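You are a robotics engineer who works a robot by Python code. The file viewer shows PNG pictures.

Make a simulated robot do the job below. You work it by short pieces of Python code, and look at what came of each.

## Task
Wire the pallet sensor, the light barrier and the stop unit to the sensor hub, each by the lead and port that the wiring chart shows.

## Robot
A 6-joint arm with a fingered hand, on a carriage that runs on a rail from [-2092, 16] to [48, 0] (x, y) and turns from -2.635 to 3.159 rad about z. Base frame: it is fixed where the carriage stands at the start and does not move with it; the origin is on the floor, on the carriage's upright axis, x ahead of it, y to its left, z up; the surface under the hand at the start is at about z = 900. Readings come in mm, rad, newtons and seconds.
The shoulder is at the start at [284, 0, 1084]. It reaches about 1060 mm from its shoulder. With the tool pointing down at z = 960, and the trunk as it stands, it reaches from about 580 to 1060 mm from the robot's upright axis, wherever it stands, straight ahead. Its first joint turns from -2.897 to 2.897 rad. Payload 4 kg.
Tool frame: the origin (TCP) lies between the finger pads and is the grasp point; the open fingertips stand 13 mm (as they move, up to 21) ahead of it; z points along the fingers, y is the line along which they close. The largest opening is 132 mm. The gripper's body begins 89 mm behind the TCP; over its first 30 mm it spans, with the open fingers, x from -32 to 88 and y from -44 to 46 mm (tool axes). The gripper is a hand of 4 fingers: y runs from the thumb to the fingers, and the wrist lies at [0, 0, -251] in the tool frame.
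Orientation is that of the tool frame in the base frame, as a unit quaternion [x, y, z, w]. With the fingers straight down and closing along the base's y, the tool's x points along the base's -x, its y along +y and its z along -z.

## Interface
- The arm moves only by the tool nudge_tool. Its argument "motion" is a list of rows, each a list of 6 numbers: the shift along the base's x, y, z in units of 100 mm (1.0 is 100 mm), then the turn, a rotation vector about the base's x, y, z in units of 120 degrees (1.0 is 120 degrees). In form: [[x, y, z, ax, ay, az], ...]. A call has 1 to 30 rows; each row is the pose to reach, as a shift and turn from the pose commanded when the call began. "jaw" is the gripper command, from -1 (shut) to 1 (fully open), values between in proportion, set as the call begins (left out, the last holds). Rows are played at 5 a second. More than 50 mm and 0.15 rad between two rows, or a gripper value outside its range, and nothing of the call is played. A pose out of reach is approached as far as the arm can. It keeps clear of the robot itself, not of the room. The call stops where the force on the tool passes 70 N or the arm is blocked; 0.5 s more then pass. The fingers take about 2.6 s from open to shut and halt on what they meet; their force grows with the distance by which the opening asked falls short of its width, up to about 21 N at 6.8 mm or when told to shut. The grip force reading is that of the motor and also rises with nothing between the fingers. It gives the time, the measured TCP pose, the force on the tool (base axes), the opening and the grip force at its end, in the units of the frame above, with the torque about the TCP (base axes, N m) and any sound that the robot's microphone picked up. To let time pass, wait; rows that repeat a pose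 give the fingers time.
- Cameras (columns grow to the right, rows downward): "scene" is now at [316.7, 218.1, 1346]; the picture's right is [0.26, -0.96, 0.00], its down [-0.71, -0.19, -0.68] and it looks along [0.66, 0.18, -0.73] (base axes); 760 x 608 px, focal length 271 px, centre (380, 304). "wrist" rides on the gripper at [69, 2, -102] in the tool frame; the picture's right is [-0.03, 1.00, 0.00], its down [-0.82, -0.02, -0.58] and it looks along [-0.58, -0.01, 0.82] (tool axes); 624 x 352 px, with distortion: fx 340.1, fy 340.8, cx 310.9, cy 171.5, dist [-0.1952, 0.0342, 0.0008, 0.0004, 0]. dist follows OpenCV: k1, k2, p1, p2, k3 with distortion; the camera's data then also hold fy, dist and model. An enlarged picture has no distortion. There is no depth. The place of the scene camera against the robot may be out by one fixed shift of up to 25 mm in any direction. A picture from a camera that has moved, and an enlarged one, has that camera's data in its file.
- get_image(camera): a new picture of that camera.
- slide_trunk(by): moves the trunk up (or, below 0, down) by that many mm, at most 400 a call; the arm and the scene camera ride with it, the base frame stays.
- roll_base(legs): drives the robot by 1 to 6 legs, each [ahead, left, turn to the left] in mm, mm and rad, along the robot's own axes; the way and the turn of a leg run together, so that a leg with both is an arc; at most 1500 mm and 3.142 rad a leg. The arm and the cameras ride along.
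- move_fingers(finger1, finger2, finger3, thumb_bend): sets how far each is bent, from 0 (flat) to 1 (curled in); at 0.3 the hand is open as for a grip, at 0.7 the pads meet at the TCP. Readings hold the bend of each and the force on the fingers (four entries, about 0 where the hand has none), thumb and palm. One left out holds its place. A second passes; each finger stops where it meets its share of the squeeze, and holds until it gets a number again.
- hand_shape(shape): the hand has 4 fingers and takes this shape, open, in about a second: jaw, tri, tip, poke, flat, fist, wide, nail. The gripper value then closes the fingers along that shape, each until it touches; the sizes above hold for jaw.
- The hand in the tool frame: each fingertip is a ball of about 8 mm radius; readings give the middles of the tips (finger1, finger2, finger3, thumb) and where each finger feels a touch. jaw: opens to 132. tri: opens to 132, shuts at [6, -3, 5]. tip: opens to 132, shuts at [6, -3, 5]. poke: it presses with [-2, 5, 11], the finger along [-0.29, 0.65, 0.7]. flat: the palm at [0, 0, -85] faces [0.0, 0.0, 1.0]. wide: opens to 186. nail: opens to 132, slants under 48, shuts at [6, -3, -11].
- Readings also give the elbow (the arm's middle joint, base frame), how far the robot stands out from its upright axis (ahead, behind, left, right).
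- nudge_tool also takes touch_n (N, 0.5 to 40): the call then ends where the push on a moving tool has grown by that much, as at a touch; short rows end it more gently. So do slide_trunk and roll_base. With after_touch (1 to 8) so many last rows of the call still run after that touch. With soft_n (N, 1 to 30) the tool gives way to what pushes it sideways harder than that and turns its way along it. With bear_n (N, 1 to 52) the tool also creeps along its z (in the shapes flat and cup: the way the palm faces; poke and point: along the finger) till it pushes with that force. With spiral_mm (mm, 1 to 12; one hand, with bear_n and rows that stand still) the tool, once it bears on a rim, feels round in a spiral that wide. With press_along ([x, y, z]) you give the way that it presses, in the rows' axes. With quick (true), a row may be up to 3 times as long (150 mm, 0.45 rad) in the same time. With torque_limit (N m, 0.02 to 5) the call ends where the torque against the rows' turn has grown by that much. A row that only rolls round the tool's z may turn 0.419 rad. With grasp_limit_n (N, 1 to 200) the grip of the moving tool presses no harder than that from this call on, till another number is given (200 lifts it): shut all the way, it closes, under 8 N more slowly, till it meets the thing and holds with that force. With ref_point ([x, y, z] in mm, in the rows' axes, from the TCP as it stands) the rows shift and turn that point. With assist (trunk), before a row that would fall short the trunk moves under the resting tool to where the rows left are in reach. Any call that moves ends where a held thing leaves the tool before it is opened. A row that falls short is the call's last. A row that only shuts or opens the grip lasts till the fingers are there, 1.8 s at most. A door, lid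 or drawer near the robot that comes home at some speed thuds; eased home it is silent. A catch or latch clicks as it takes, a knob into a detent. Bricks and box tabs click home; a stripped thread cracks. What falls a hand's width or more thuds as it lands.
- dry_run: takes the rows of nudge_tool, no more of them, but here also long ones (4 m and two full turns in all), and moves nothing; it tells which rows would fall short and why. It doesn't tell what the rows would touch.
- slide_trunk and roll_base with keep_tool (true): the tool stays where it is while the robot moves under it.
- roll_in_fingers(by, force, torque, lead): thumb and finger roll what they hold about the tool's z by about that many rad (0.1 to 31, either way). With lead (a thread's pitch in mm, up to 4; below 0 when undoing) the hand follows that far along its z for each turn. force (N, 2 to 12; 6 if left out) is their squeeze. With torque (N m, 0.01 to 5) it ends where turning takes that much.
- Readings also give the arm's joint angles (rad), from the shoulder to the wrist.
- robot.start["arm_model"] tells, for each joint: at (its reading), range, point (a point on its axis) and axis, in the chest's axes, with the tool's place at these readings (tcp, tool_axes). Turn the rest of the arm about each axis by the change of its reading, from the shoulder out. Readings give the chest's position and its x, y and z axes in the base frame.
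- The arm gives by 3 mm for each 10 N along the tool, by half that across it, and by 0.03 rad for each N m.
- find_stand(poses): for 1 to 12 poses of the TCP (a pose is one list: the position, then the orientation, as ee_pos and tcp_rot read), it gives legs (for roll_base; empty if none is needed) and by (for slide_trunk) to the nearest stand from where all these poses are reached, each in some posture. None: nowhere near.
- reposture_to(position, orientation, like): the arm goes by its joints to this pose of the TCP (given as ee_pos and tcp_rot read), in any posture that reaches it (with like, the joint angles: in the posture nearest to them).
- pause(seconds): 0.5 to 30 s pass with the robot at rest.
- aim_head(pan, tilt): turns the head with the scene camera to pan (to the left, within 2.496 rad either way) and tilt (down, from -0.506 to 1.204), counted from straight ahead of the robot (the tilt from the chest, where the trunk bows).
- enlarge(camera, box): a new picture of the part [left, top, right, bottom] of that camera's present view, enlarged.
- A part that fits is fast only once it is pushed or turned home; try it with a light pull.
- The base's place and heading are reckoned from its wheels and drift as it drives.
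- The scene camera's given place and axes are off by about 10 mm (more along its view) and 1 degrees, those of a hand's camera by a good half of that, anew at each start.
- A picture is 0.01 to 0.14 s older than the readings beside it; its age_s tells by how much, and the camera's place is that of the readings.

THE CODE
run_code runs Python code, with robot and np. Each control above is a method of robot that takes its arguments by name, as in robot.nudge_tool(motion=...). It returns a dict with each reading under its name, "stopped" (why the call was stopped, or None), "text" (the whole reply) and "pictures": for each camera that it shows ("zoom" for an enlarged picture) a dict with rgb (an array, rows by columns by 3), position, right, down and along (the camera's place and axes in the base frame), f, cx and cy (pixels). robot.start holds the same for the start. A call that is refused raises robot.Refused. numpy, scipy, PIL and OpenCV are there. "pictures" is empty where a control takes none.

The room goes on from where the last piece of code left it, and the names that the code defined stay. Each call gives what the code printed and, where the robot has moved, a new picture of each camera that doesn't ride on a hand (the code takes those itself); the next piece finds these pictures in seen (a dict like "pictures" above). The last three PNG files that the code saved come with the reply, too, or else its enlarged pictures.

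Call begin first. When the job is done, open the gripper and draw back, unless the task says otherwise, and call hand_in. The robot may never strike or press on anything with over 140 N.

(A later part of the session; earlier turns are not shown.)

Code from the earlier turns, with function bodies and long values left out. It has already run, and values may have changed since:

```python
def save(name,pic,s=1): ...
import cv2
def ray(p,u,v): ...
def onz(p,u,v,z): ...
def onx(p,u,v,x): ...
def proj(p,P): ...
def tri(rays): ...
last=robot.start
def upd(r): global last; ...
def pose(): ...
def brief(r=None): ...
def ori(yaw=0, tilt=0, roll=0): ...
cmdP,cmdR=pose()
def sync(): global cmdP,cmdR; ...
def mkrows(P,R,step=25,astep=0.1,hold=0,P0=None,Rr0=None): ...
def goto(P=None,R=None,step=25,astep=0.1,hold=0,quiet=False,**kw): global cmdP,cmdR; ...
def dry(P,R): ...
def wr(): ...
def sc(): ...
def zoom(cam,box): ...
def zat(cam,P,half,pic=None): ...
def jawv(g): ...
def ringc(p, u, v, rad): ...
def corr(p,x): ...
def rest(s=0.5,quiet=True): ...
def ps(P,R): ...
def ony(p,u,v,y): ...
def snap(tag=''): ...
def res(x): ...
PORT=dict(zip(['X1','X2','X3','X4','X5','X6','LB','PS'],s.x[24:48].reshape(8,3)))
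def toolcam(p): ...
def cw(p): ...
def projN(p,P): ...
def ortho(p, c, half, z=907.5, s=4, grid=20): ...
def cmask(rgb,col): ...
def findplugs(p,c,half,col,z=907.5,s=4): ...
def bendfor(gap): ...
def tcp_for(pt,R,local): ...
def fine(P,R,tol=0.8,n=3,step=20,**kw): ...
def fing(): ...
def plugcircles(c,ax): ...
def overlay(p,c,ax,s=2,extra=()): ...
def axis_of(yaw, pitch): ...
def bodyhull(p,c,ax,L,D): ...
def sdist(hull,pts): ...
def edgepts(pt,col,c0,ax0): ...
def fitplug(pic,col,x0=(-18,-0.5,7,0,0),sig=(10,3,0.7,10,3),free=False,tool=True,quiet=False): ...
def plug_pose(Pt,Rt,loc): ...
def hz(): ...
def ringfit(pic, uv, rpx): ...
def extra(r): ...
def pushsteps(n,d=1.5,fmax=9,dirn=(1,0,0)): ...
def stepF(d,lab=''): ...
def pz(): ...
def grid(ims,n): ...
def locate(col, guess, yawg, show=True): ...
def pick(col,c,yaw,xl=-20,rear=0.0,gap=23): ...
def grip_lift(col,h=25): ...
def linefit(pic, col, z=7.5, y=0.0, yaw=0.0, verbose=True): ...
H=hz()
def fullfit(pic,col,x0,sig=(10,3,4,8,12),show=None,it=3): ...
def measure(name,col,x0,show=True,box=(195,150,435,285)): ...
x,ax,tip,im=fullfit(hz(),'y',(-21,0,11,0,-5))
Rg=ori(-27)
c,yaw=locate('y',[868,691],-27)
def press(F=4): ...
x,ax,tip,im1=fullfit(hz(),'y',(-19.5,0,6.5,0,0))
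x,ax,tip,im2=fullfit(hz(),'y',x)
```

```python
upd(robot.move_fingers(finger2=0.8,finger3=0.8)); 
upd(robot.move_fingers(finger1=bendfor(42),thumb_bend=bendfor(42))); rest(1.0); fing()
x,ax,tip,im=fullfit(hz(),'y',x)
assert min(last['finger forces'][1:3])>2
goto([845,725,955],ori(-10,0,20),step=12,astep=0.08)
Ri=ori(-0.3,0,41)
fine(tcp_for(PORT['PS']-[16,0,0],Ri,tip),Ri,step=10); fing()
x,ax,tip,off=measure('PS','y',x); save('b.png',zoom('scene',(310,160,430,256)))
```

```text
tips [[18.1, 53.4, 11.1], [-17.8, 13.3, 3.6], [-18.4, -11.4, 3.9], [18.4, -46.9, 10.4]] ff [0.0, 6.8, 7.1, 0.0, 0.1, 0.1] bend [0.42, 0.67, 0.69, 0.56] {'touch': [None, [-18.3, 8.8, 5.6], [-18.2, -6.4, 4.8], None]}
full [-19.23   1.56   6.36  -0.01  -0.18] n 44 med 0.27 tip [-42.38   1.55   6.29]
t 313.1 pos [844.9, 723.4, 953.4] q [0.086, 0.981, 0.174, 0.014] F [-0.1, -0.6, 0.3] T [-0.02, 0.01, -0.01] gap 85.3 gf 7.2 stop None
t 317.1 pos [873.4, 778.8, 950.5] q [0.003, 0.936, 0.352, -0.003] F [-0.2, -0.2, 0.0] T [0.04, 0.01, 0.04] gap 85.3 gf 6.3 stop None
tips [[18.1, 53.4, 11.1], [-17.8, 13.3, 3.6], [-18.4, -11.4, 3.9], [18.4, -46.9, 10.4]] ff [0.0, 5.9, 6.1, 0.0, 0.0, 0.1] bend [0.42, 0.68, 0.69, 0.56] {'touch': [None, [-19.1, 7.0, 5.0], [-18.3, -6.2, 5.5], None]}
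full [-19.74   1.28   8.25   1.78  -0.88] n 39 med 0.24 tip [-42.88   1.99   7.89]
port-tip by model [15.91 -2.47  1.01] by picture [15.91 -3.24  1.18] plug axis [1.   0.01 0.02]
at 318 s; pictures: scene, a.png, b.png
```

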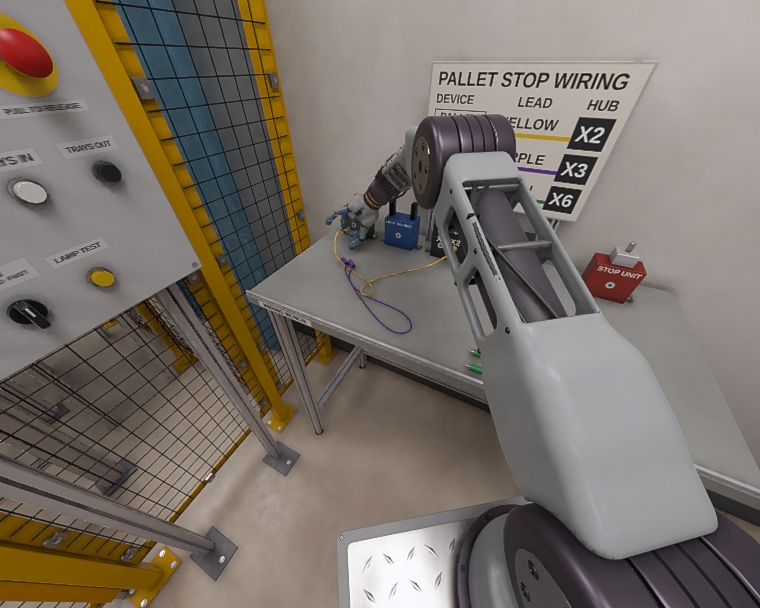

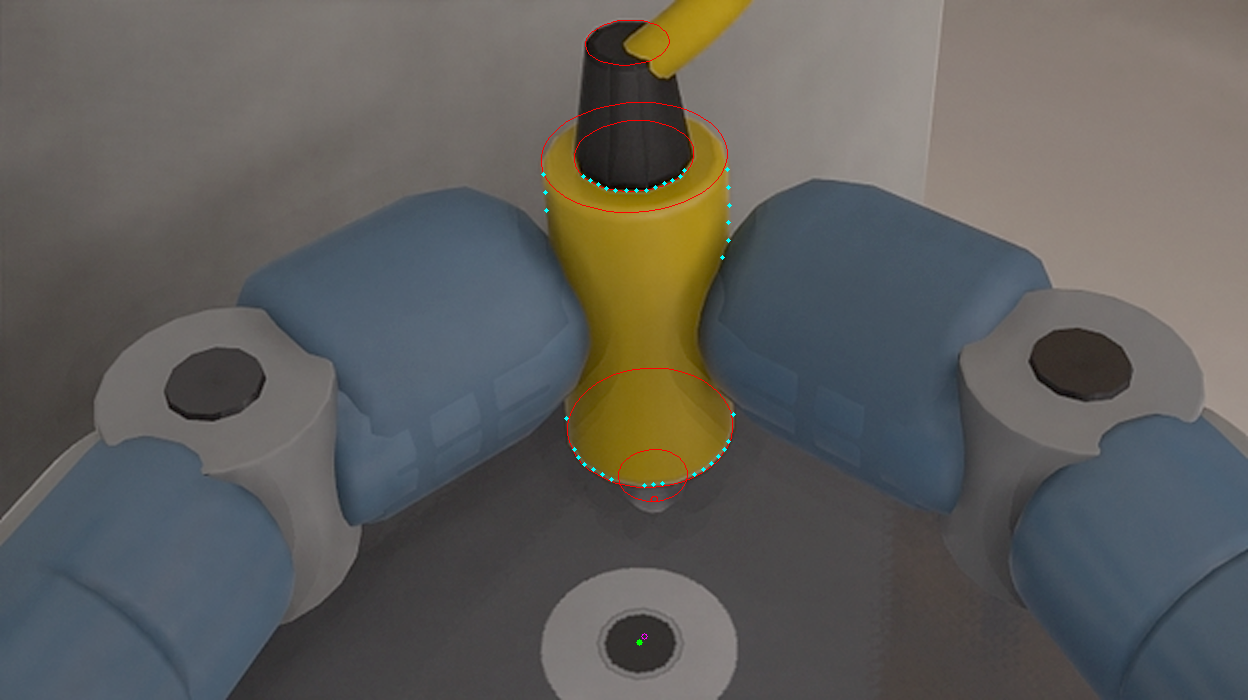

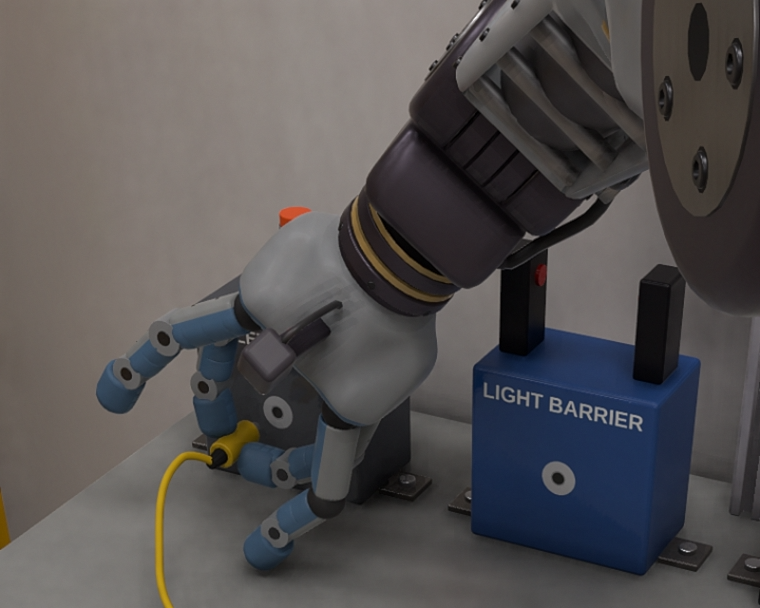

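```python
goto(cmdP+[5,-2.8,0.8],step=2,hold=2)
x,ax,tip,off=measure('PS','y',x,show=False)
if off is not None and np.linalg.norm(off[1:])>0.8 and np.linalg.norm(off[1:])<4: goto(cmdP+[2,off[1]*0.8,off[2]*0.8],step=2,hold=2)
r=goto(cmdP+[16,0,0],step=0.8,touch_n=3)
F=stepF([0.8,0,0]); fing()
H=zoom('wrist',(215,160,415,273)); x,ax,tip,im=fullfit(H,'y',x); save('a.png',im); print('tip',pose()[0]+pose()[1].apply(tip)-PORT['PS'])
```

```text
t 318.7 pos [877.6, 775.5, 951.8] q [0.002, 0.936, 0.351, -0.004] F [-0.2, -0.4, -0.4] T [0.0, -0.02, -0.01] gap 85.3 gf 5.8 stop None
full [-19.69   1.21   8.85   2.31  -0.93] n 38 med 0.24 tip [-42.82   2.14   8.47]
port-tip by model [11.78  0.04 -0.4 ] by picture [11.78 -1.18  0.42] plug axis [1.   0.02 0.03]
t 321.3 pos [879.0, 774.7, 952.5] q [0.002, 0.936, 0.353, -0.003] F [0.5, -0.3, 0.2] T [0.0, 0.02, 0.0] gap 49.6 gf 0.0 stop None
t 325.5 pos [894.8, 774.8, 951.7] q [0.002, 0.936, 0.353, -0.002] F [-0.7, 0.2, -0.6] T [0.0, -0.03, 0.0] gap 44.1 gf 0.0 stop None
 [0.8, 0, 0] cmd [895.72 776.35 952.42] pos [895.3, 775.4, 951.8] F [ 0.03  0.04 -0.21] T [0.0, -0.02, -0.03] ff [0.0, 0.0] []
tips [[18.5, 30.2, 4.4], [-17.8, 6.9, 1.5], [-17.5, -6.0, 1.1], [18.6, -29.5, 6.2]] ff [0.1, 0.0, 0.0, 0.0, 0.0, 0.0] bend [0.57, 0.72, 0.72, 0.57] {}
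Traceback (most recent call last):
  File "code44", line 6, in <module>
    H=zoom('wrist',(215,160,415,273)); x,ax,tip,im=fullfit(H,'y',x); save('a.png',im); print('tip',pose()[0]+pose()[1].apply(tip)-PORT['PS'])
                                                   ~~~~~~~^^^^^^^^^
  File "code37", line 25, in fullfit
    r=least_squares(f,x,loss='cauchy',f_scale=1.0); x=r.x
  File "code37", line 24, in f
    u2,_=model(x); return np.r_[((u2[I]-E)*n[I]).sum(1)/0.8,(x-x0)/np.array(sig)]
                                  ~~~~~^~
ValueError: operands could not be broadcast together with shapes (0,2) (0,)
at 327 s; pictures: scene, 407_zoom.png, 411_zoom.png
```

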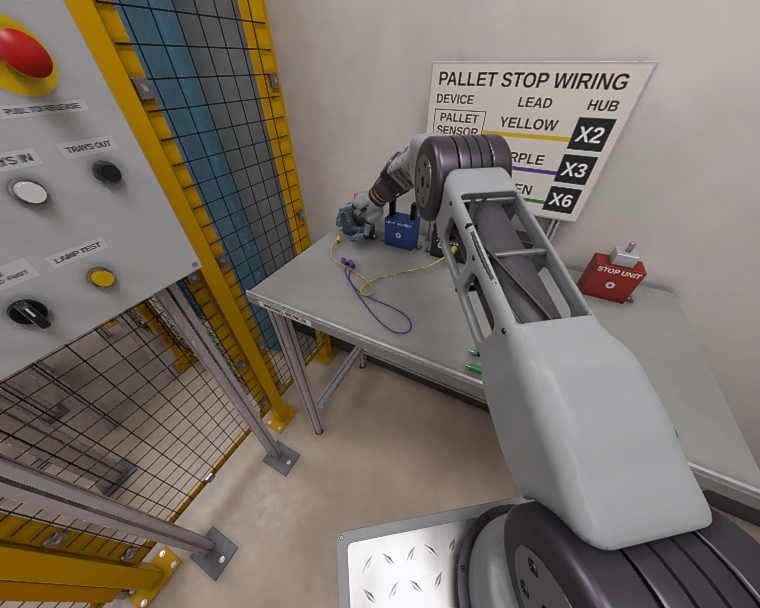

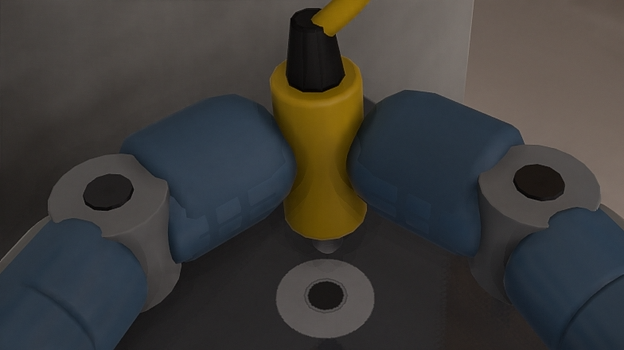

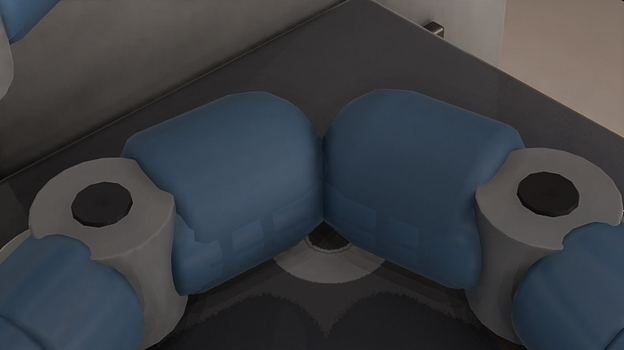

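```python
goto(cmdP+[-30,0,15],step=10,quiet=True)
goto([800,760,1000],ori(0,10,25),step=15,jaw=1,hold=4)
Wp=cw(snap()); save('a.png',Wp,1.5); save('b.png',ortho(Wp,[830,770],110,z=908,s=4)[0]); save('c.png',zoom('scene',(290,200,450,328)))
```

```text
t 329.9 pos [802.2, 759.2, 999.2] q [0.017, 0.972, 0.218, 0.083] F [0.7, -0.8, 0.6] T [-0.02, 0.0, 0.01] gap 131.7 gf 0.0 stop None
at 330 s; pictures: scene, a.png, b.png, c.png
```

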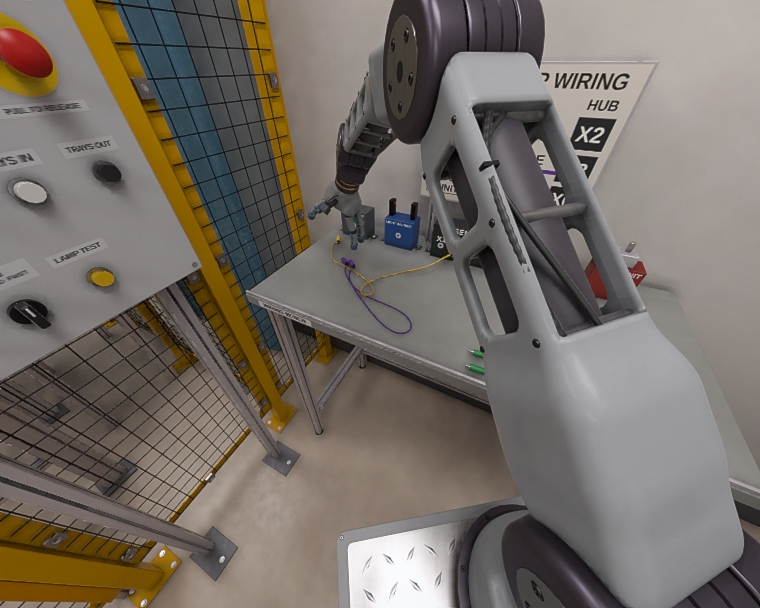

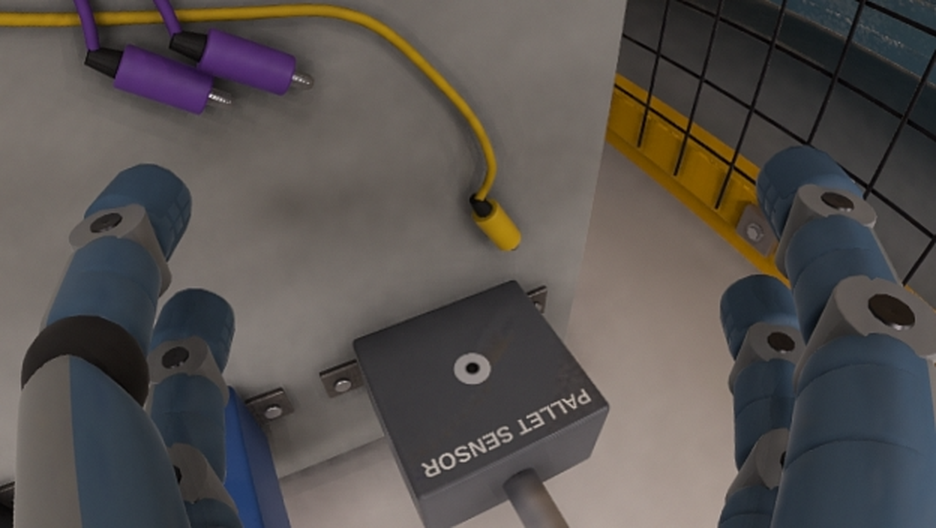

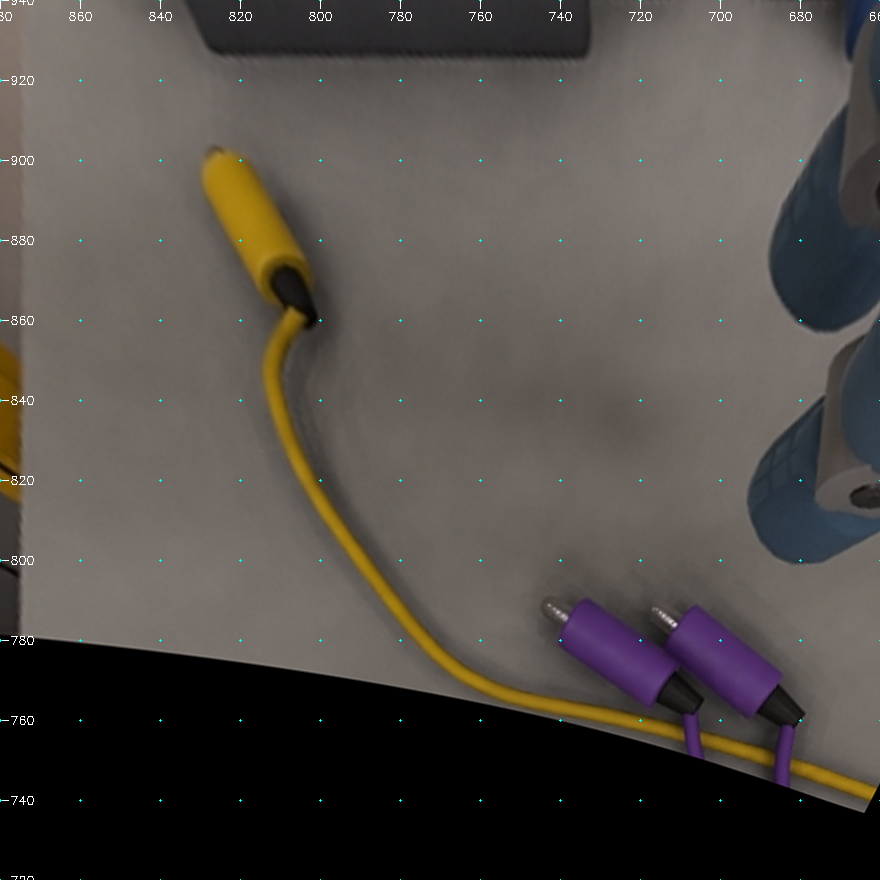

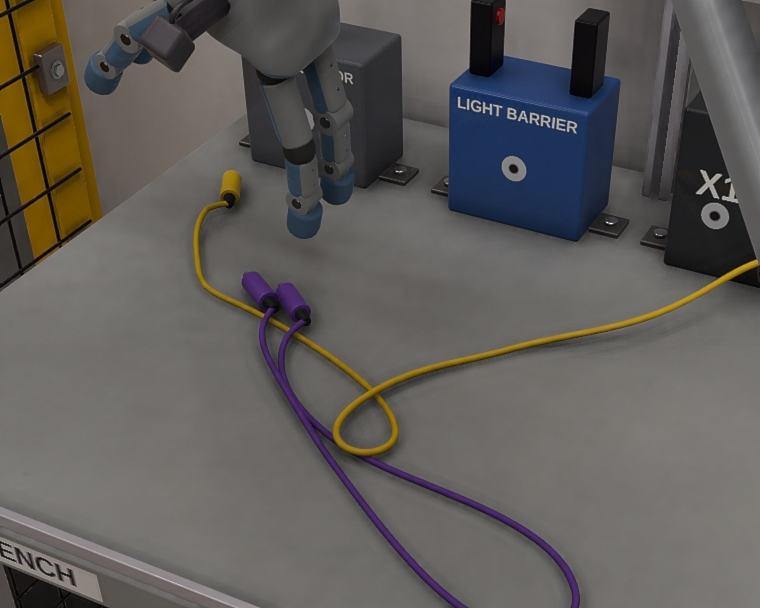

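```python
goto([760,640,1040],ori(20,0,0),quiet=True,jaw=jawv(23))
goto([640,330,1030],ori(70),quiet=True)
Rg=ori(92); print(dry(tcp_for([601,287,907],Rg,[-18,0,7]),Rg).split('\n')[0])
goto(tcp_for([601,287,950],Rg,[-18,0,5]),Rg,hold=2)
upd(robot.move_fingers(finger1=0.0,thumb_bend=0.0)); rest(1.0); print(last['joint angles'])
c,yaw=locate('g',[601,287],92); save('b.png',wr(),1.5)
```

```text
every row is in reach
t 337.2 pos [602.8, 268.7, 952.5] q [0.72, -0.694, 0.0, 0.001] F [0.2, 0.3, -0.2] T [0.0, 0.03, 0.02] gap 24.1 gf 0.1 stop None
[0.304, 0.152, 0.0, 2.414, -0.003, 0.578, -2.862]
fit [-18.33   0.36  44.77   1.53  -0.08] rms px 2.46 tip [-41.47   0.98  44.74]
plug at [602.03 287.14 908.  ] heading 93.6408079308877
at 340 s; pictures: scene, a.png, b.png
```

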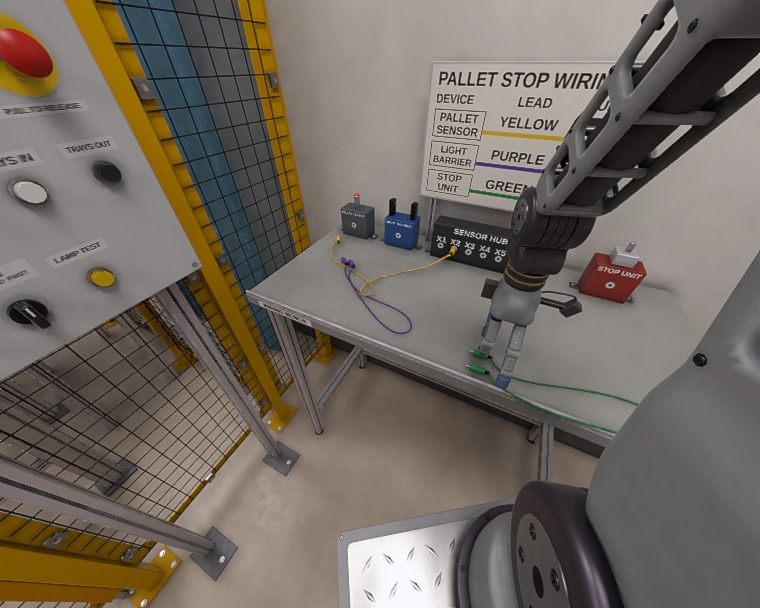

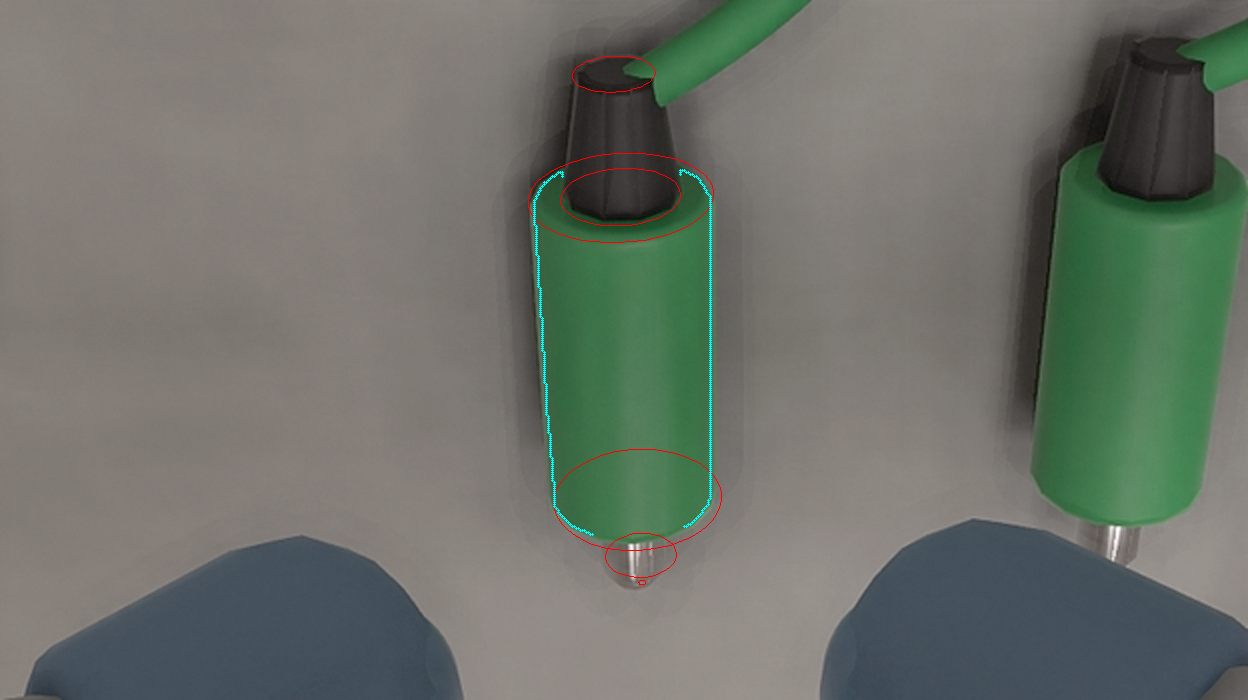

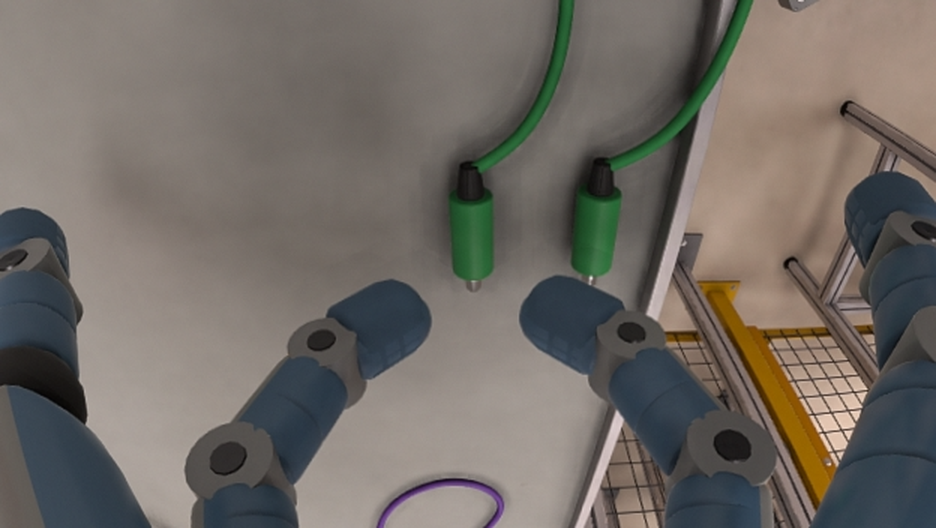

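```python
def cmask(rgb,col):
    h=cv2.cvtColor(rgb,cv2.COLOR_RGB2HSV); H,S,V=[h[...,i].astype(int) for i in range(3)]
    lo,hi,s={'y':(15,35,100),'p':(122,155,65),'g':(50,85,65)}[col]
    return ((H>=lo)&(H<=hi)&(S>s)&(V>20)).astype(np.uint8)
def state(col,x0,lab=''):
    print(lab,'t',last['clock'],'ff',last['finger forces'][:4],'tips',last['fingertips'][1:3],'touch',last.get('touch'),end=' ')
    try: x,ax,tip,im=fullfit(hz(),col,x0)
    except Exception as e: print('no fit'); return x0,None,None,None
    return x,ax,tip,im
x=pick('g',c,92.5,xl=-19.5,rear=0.0,gap=20)
press(6)
x,ax,tip,im=state('g',(-19.5,0,6.5,0,0),'pressed')
upd(robot.move_fingers(finger2=0.72,finger3=0.72)); rest(0.5,False); x,ax,tip,im=state('g',x,'closed')
press(8); x,ax,tip,im=state('g',x,'pressed again')
upd(robot.move_fingers(finger2=0.72,finger3=0.72)); rest(0.5,False); x,ax,tip,im=state('g',x,'closed again')
goto(cmdP+[0,0,10],step=3,hold=1); x,ax,tip,im=state('g',x,'lifted'); save('a.png',im)
```

```text
t 344.6 pos [605.1, 267.0, 923.5] q [0.723, -0.691, 0.0, 0.002] F [-0.6, 0.4, 0.4] T [-0.01, -0.02, 0.01] gap 192.0 gf 0.1 stop None
fit [-19.     1.08  15.4   -0.02   0.  ] rms px 1.27 tip [-42.15   1.08  15.4 ]
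t 348.7 pos [602.8, 266.0, 914.6] q [0.723, -0.691, 0.0, 0.001] F [0.2, -1.0, 2.5] T [0.02, 0.0, 0.0] gap 192.0 gf 1.3 stop stopped in row 12: the force on the tool changed by as much as was asked; the commanded pose now lies on the row's line, as far along as the tool got
fit [-19.75   0.77   7.     0.04   0.  ] rms px 1.35 tip [-42.9    0.79   7.  ]
 [0, 0, -0.8] cmd [602.8 266.  913.8] pos [603.2, 266.0, 914.6] F [ 0.53 -0.25  4.31] T [0.11, -0.04, -0.01] ff [2.4, 3.6] []
 [0, 0, -0.8] cmd [602.8 266.  913. ] pos [603.1, 267.9, 914.1] F [ 0.96 -1.    5.38] T [0.06, -0.03, -0.05] ff [1.5, 3.8] []
pressed t 351.1 ff [0.1, 1.5, 3.8, 0.0] tips [[-17.9, 17.8, 4.4], [-18.9, -18.6, 4.3]] touch [None, [-17.7, 17.5, 13.5], [-18.4, -16.3, 13.1], None] full [-19.88   0.49   6.16  -0.1   -0.09] n 60 med 0.25 tip [-43.03   0.45   6.12]
t 352.9 pos [603.5, 266.8, 914.9] q [0.723, -0.691, -0.001, -0.002] F [-1.1, 0.1, 9.4] T [0.16, -0.03, 0.0] gap 191.9 gf 4.4 stop None
closed t 352.9 ff [0.0, 3.8, 5.6, 0.1] tips [[-17.5, 15.9, 6.1], [-18.8, -15.1, 5.7]] touch [None, [-16.8, 14.7, 14.9], [-16.7, -14.2, 15.0], None] full [-19.74   0.56   7.86  -0.3    0.04] n 60 med 0.26 tip [-42.89   0.44   7.87]
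 [0, 0, -0.8] cmd [602.8 266.  912.2] pos [603.6, 266.8, 914.8] F [-0.89 -1.07 11.48] T [0.22, 0.01, 0.03] ff [4.9, 6.6] []
pressed again t 353.9 ff [0.0, 4.9, 6.6, 0.0] tips [[-17.5, 15.9, 6.1], [-18.8, -15.1, 5.7]] touch [None, [-17.0, 15.6, 14.9], [-17.2, -14.7, 15.0], None] full [-19.65   0.65   7.79  -0.22   0.17] n 60 med 0.24 tip [-42.8    0.56   7.86]
t 355.5 pos [602.9, 266.5, 914.2] q [0.722, -0.692, -0.002, 0.0] F [-0.1, -0.3, 9.2] T [0.15, 0.08, -0.01] gap 192.0 gf 8.0 stop None
closed again t 355.5 ff [0.0, 9.6, 6.7, 0.0] tips [[-19.1, 13.6, 5.2], [-17.5, -12.0, 4.4]] touch [None, [-18.5, 10.1, 10.6], [-17.7, -8.1, 10.2], None] full [-20.4    1.2    7.55  -0.24  -0.39] n 46 med 0.31 tip [-43.55   1.1    7.39]
t 356.6 pos [602.2, 266.0, 921.4] q [0.723, -0.691, 0.0, 0.001] F [-0.5, 0.2, 0.5] T [0.03, 0.01, -0.01] gap 192.0 gf 4.5 stop None
lifted t 356.6 ff [0.1, 4.4, 4.3, 0.0] tips [[-18.2, 14.3, 6.3], [-18.1, -10.4, 5.1]] touch [None, [-18.2, 7.8, 7.2], [-17.6, -5.9, 7.1], None] full [-20.29   1.75   8.41  -0.18  -0.29] n 45 med 0.27 tip [-43.44   1.67   8.29]
at 357 s; pictures: scene, a.png
```

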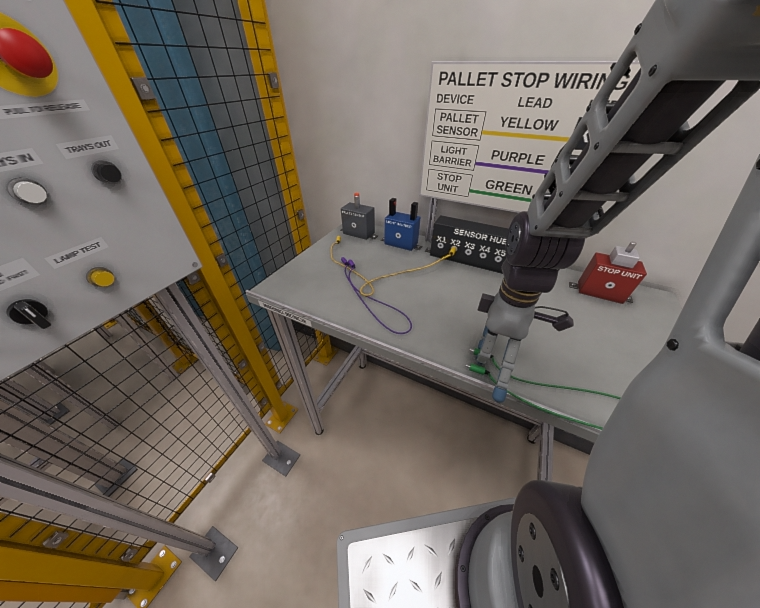

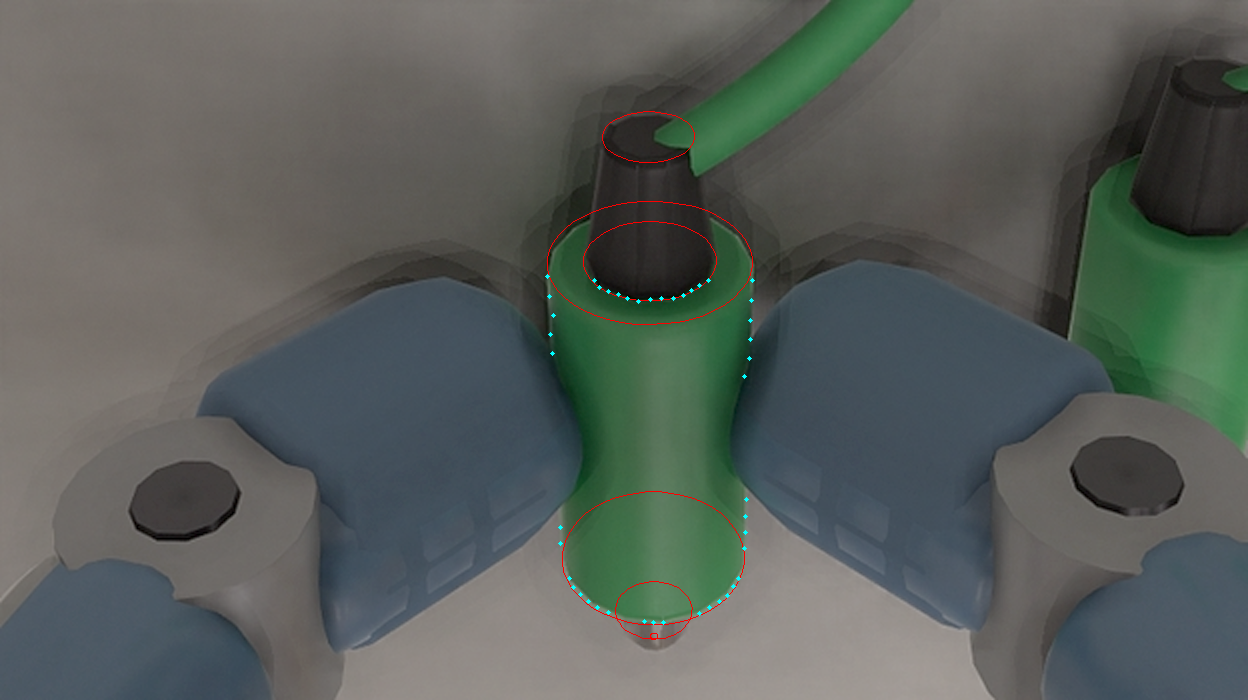

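```python
Rg=ori(60); goto(tcp_for([690,280,918],Rg,[-20,1.7,8.4]),Rg,step=12)
x,ax,tip,im=state('g',x,'moved')
goto(cmdP+[0,0,-14],step=1,touch_n=2.5)
upd(robot.move_fingers(finger2=bendfor(24),finger3=bendfor(24))); goto(cmdP+[0,0,35],step=8,hold=1)
r=upd(robot.hand_shape(shape='nail')); goto(jaw=jawv(26),hold=10); fing()
c,yaw=locate('g',[690,280],60); save('b.png',wr(),1.5); save('c.png',zat('scene',cmdP,50))
```

```text
t 358.5 pos [681.7, 263.7, 924.4] q [-0.498, 0.867, -0.001, -0.002] F [0.6, -0.2, -0.7] T [0.02, 0.03, -0.02] gap 192.0 gf 4.8 stop None
moved t 358.5 ff [0.1, 4.7, 4.5, 0.1] tips [[-18.2, 14.3, 6.3], [-18.1, -12.2, 6.3]] touch [None, [-18.4, 8.9, 7.0], [-17.8, -4.8, 7.0], None] full [-19.77   1.68   8.25  -0.03   0.05] n 44 med 0.26 tip [-42.92   1.67   8.27]
t 361.6 pos [681.1, 262.3, 915.8] q [-0.499, 0.867, -0.001, -0.002] F [0.5, -0.6, 1.2] T [0.03, 0.01, 0.0] gap 192.0 gf 5.5 stop stopped in row 13: the force on the tool changed by as much as was asked; the commanded pose now lies on the row's line, as far along as the tool got
t 363.8 pos [680.3, 262.5, 951.9] q [-0.499, 0.867, -0.001, -0.002] F [0.0, 0.1, 0.5] T [0.0, -0.01, -0.03] gap 192.0 gf 0.0 stop None
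t 369.1 pos [680.4, 262.6, 951.7] q [-0.499, 0.867, -0.001, -0.002] F [0.2, -0.6, 0.2] T [-0.03, -0.01, 0.01] gap 25.7 gf 0.0 stop None
tips [[17.2, 21.2, -10.8], [-18.3, 20.6, -11.5], [-17.1, -21.0, -11.1], [17.0, -20.8, -11.5]] ff [0.1, 0.1, 0.0, 0.1, 0.0, 0.0] bend [0.67, 0.67, 0.67, 0.52] {}
fit [-19.69   1.72  43.61   0.86  -0.26] rms px 0.88 tip [-42.84   2.07  43.51]
plug at [688.69 280.33 908.  ] heading 60.708274123840646
at 370 s; pictures: scene, a.png, b.png, c.png
```

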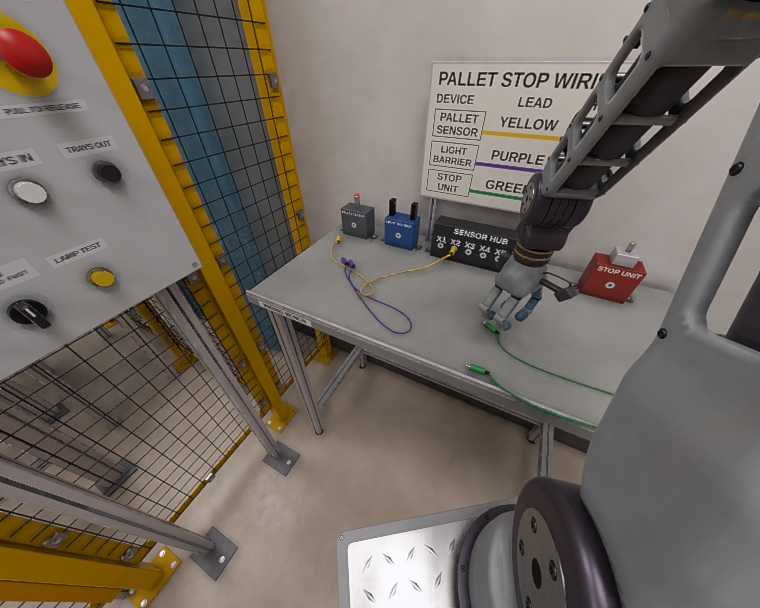

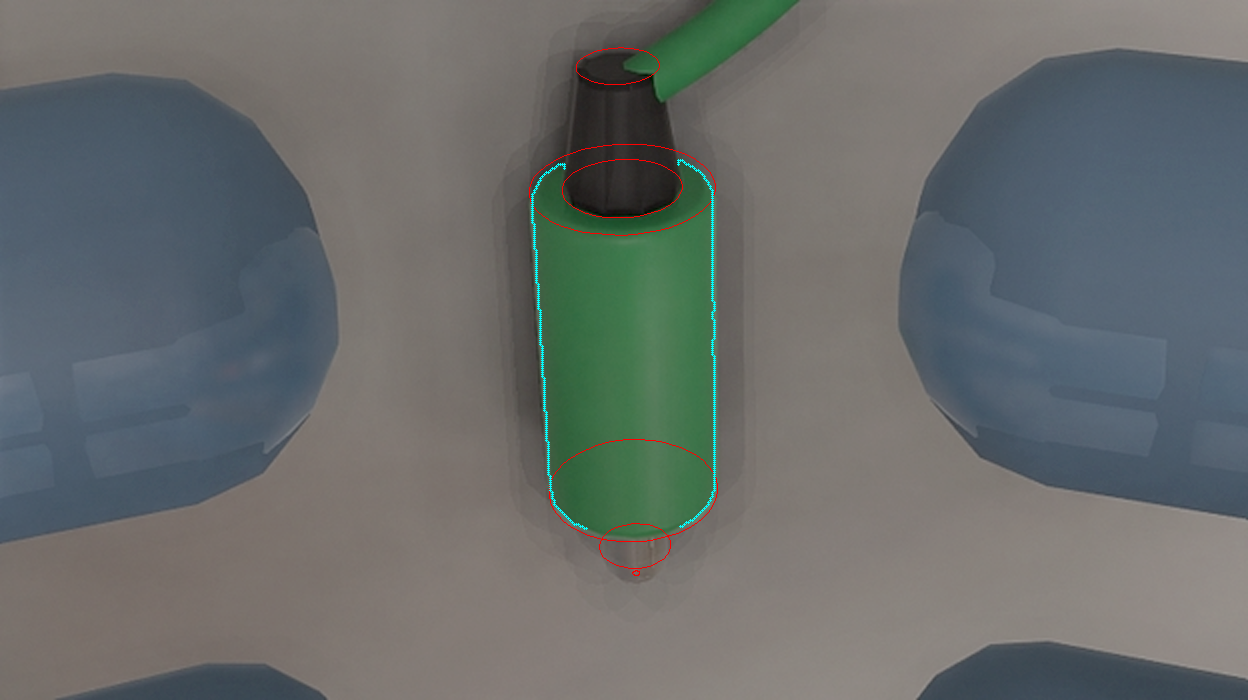

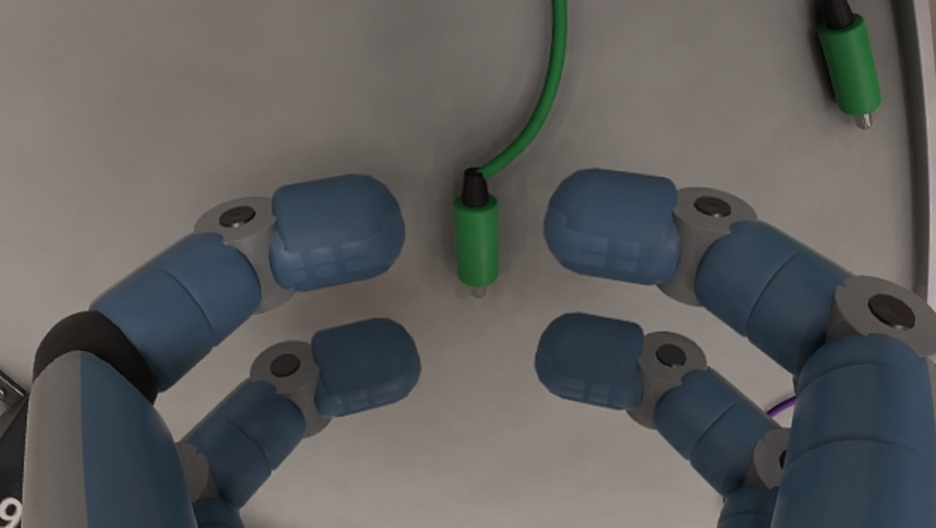

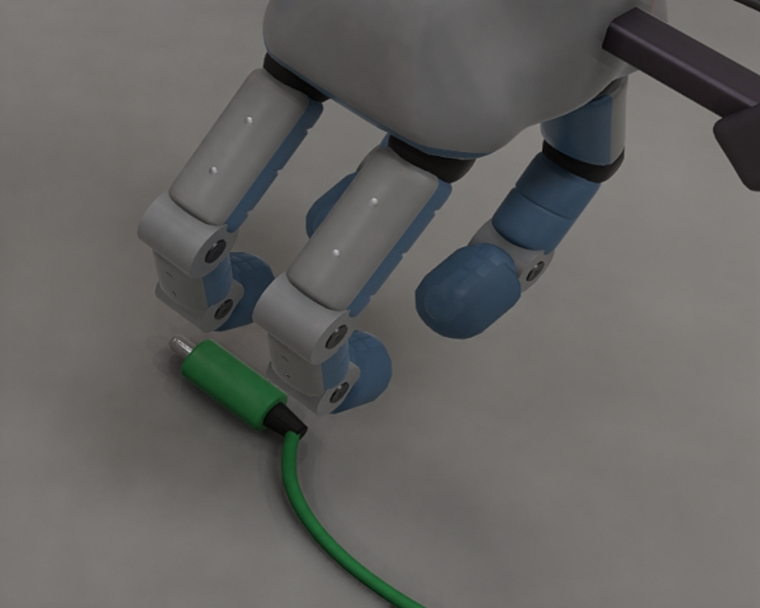

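```python
Rg=ori(yaw); goto(jaw=jawv(46),hold=5,quiet=True); fing()
fine(tcp_for([c[0],c[1],920],Rg,[-19.5,0,-10]),Rg,step=10)
goto(cmdP+[0,0,-20],step=1,touch_n=2.5); fing(); a=wr()['rgb']
r=goto(jaw=-1,hold=14,grasp_limit_n=5,bear_n=3); fing(); print(extra(r)); b=wr()['rgb']
goto(cmdP+[0,0,10],step=4,hold=1); fing(); c_=wr()['rgb']
BOXH=[205,160,425,284]
x,ax,tip,im=state('g',(-19.5,0,-10,0,0),'lifted')
save('a.png',grid([a,b,c_],2)); save('b.png',im if im is not None else hz())
```

```text
tips [[18.0, 32.2, -10.7], [-18.0, 30.0, -10.5], [-17.9, -32.2, -11.1], [18.0, -31.2, -11.3]] ff [0.0, 0.0, 0.0, 0.1, 0.1, 0.1] bend [0.6, 0.6, 0.6, 0.43] {}
t 374.4 pos [679.4, 263.3, 910.6] q [-0.503, 0.865, -0.001, -0.001] F [-0.3, 0.5, -0.5] T [-0.01, 0.05, -0.01] gap 44.8 gf 0.0 stop None
t 378.1 pos [679.4, 263.7, 898.0] q [-0.503, 0.865, -0.001, -0.001] F [-1.0, -0.6, 1.0] T [0.02, 0.02, -0.02] gap 45.0 gf 0.1 stop stopped in row 16: the force on the tool changed by as much as was asked; the commanded pose now lies on the row's line, as far along as the tool got
tips [[18.0, 32.2, -10.7], [-18.0, 30.0, -10.5], [-17.9, -32.2, -11.1], [18.0, -31.2, -11.3]] ff [0.0, 0.6, 0.1, 0.1, 0.0, 0.0] bend [0.6, 0.6, 0.6, 0.43] {'touch': [None, [-19.8, 27.5, -1.3], None, None]}
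t 384.3 pos [679.4, 263.8, 898.0] q [-0.503, 0.865, -0.002, -0.002] F [-0.3, 0.2, 3.3] T [-0.05, 0.0, 0.0] gap 3.6 gf 5.0 stop None
tips [[17.8, 4.9, -10.3], [-18.1, 13.2, -12.0], [-18.5, -15.1, -11.7], [18.4, -9.2, -10.0]] ff [2.7, 3.4, 4.7, 0.0, 0.1, 0.0] bend [0.75, 0.73, 0.71, 0.6] {'touch': [[17.7, 5.2, -1.9], [-20.4, 6.9, -9.5], [-16.2, -8.6, -10.4], None]}
[]
t 385.4 pos [680.0, 263.4, 906.1] q [-0.503, 0.865, -0.002, -0.001] F [0.4, 0.4, -0.3] T [0.02, 0.02, -0.02] gap 3.7 gf 5.1 stop None
tips [[17.8, 4.9, -10.3], [-18.1, 13.2, -12.0], [-18.5, -15.1, -11.7], [18.4, -9.2, -10.0]] ff [0.0, 3.4, 4.4, 0.0, 0.0, 0.0] bend [0.75, 0.72, 0.71, 0.6] {'touch': [None, [-20.8, 7.4, -9.1], [-16.6, -9.5, -10.0], None]}
lifted t 385.4 ff [0.0, 3.4, 4.4, 0.0] tips [[-18.1, 13.2, -12.0], [-18.5, -15.1, -11.7]] touch [None, [-20.8, 7.4, -9.1], [-16.6, -9.5, -10.0], None] full [-41.12  -0.02   4.01  -3.59 -69.89] n 12 med 0.3 tip [-49.07  -0.52 -17.72]
at 385 s; pictures: scene, a.png, b.png
```

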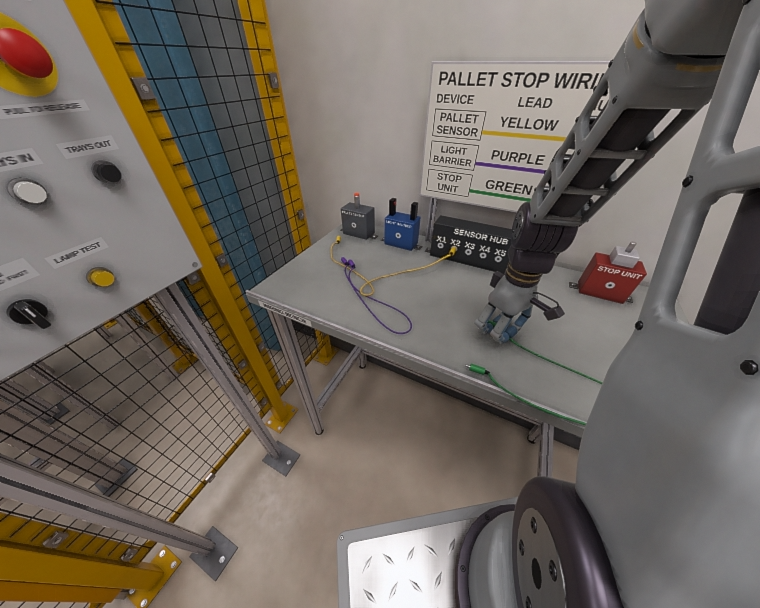

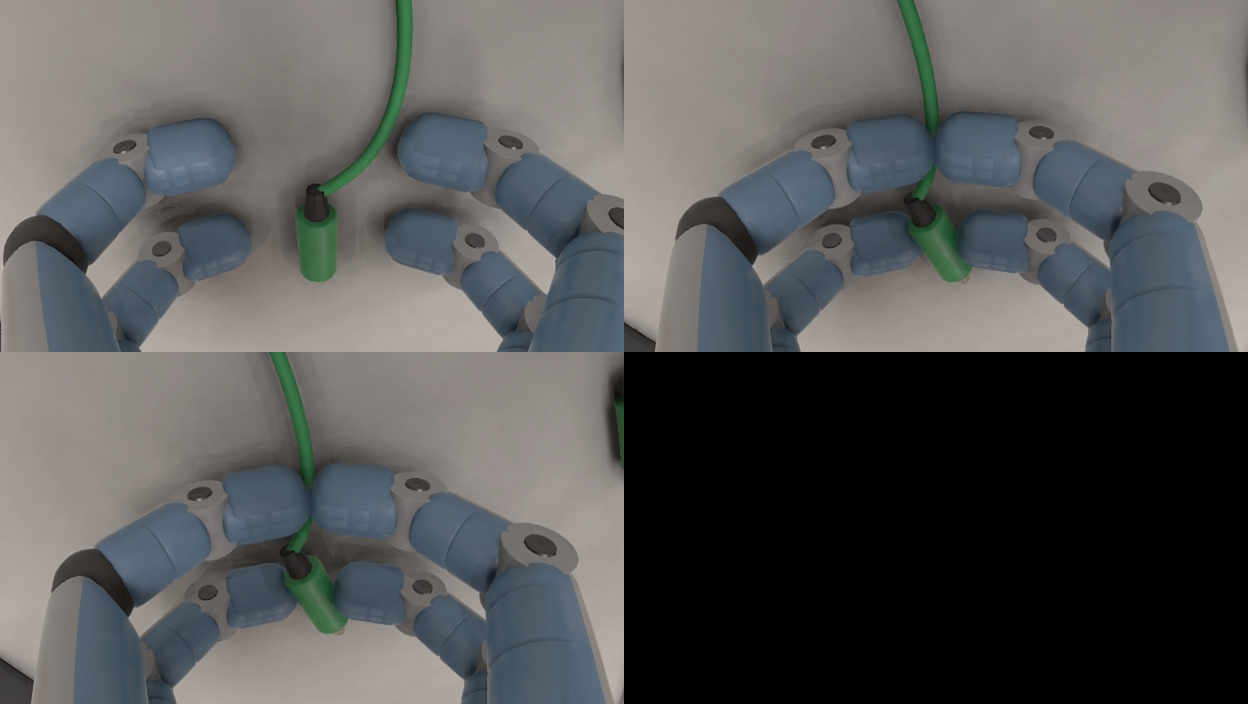

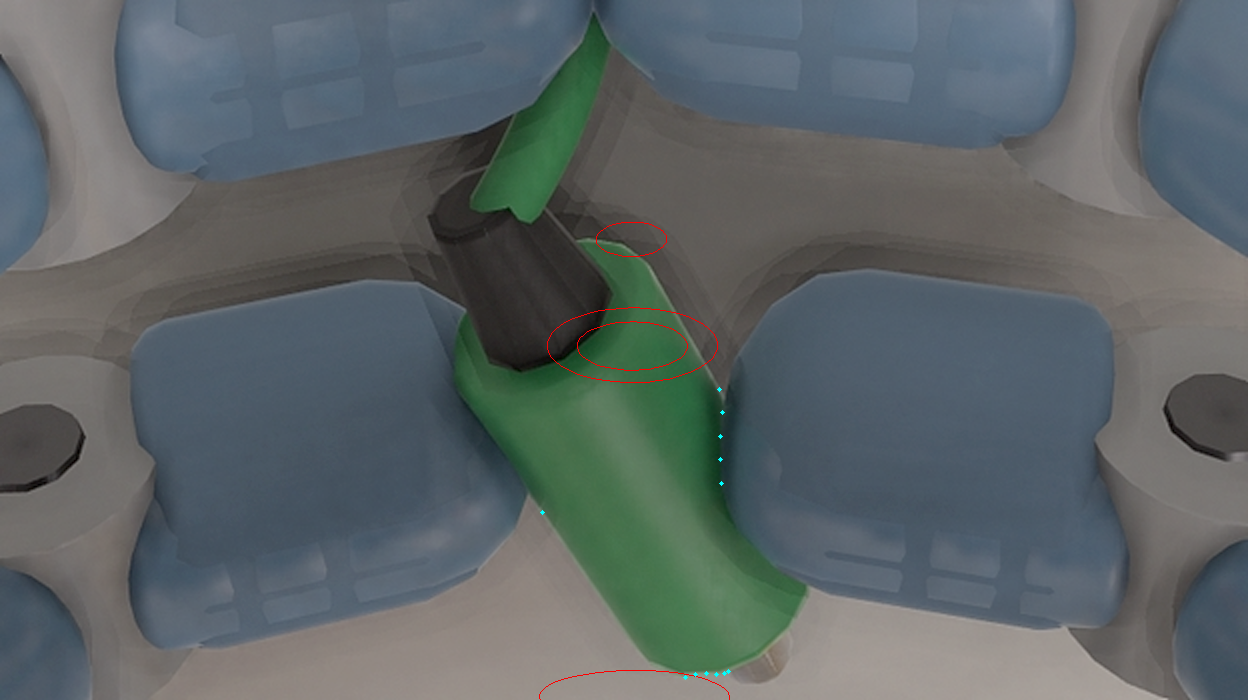

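```python
BOXH=[205,135,425,259]
goto(cmdP+[0,0,-12],step=1,touch_n=2.5)
goto(jaw=jawv(44),hold=8,grasp_limit_n=200); goto(cmdP+[0,0,50],step=10,hold=1)
upd(robot.hand_shape(shape='jaw')); goto(jaw=jawv(24),hold=10,quiet=True)
upd(robot.move_fingers(finger1=0.1,thumb_bend=0.62)); rest(1.5); fing()
Wp=cw(snap()); o,im=findplugs(Wp,[690,280],60,'g',z=908); save('b.png',Wp,1.5)
cc,ang,_=o[0]; Rg=ori(ang); goto(tcp_for([*cc,945],Rg,[-20,0,5]),Rg,hold=2,step=10)
c,yaw=locate('g',cc,ang); print(last['joint angles'])
```

```text
t 388.1 pos [679.9, 263.2, 897.1] q [-0.503, 0.865, -0.001, -0.001] F [0.7, -1.0, 0.5] T [0.03, -0.01, 0.0] gap 3.7 gf 4.8 stop stopped in row 11: the force on the tool changed by as much as was asked; the commanded pose now lies on the row's line, as far along as the tool got
t 390.5 pos [680.0, 263.2, 897.0] q [-0.503, 0.865, -0.001, -0.001] F [-0.6, -0.1, 0.4] T [0.01, 0.01, 0.0] gap 43.8 gf 0.1 stop None
t 391.9 pos [678.8, 262.7, 948.0] q [-0.503, 0.865, -0.001, -0.001] F [1.3, -0.8, 0.2] T [0.01, -0.02, 0.01] gap 43.8 gf 0.1 stop None
tips [[18.4, 86.2, -2.3], [-18.5, 20.0, 5.3], [-17.7, -18.7, 5.1], [17.5, -21.4, 4.4]] ff [0.2, 0.0, 0.0, 0.0, 0.0, 0.0] bend [0.19, 0.63, 0.63, 0.61] {}
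g centre [689.44 282.78] angle 84.8 size [29.95 13.78]
t 402.1 pos [687.4, 263.6, 950.3] q [-0.676, 0.737, 0.003, 0.001] F [0.5, 0.8, 0.5] T [0.0, 0.05, -0.01] gap 101.4 gf 0.1 stop None
fit [-17.39  -0.    42.51   1.88   0.32] rms px 1.16 tip [-40.53   0.76  42.63]
plug at [688.89 281.17 907.99] heading 86.93416867938298
[0.382, 0.302, 0.0, 2.194, 0.01, 0.649, -2.827]
at 403 s; pictures: scene, b.png, a.png
```

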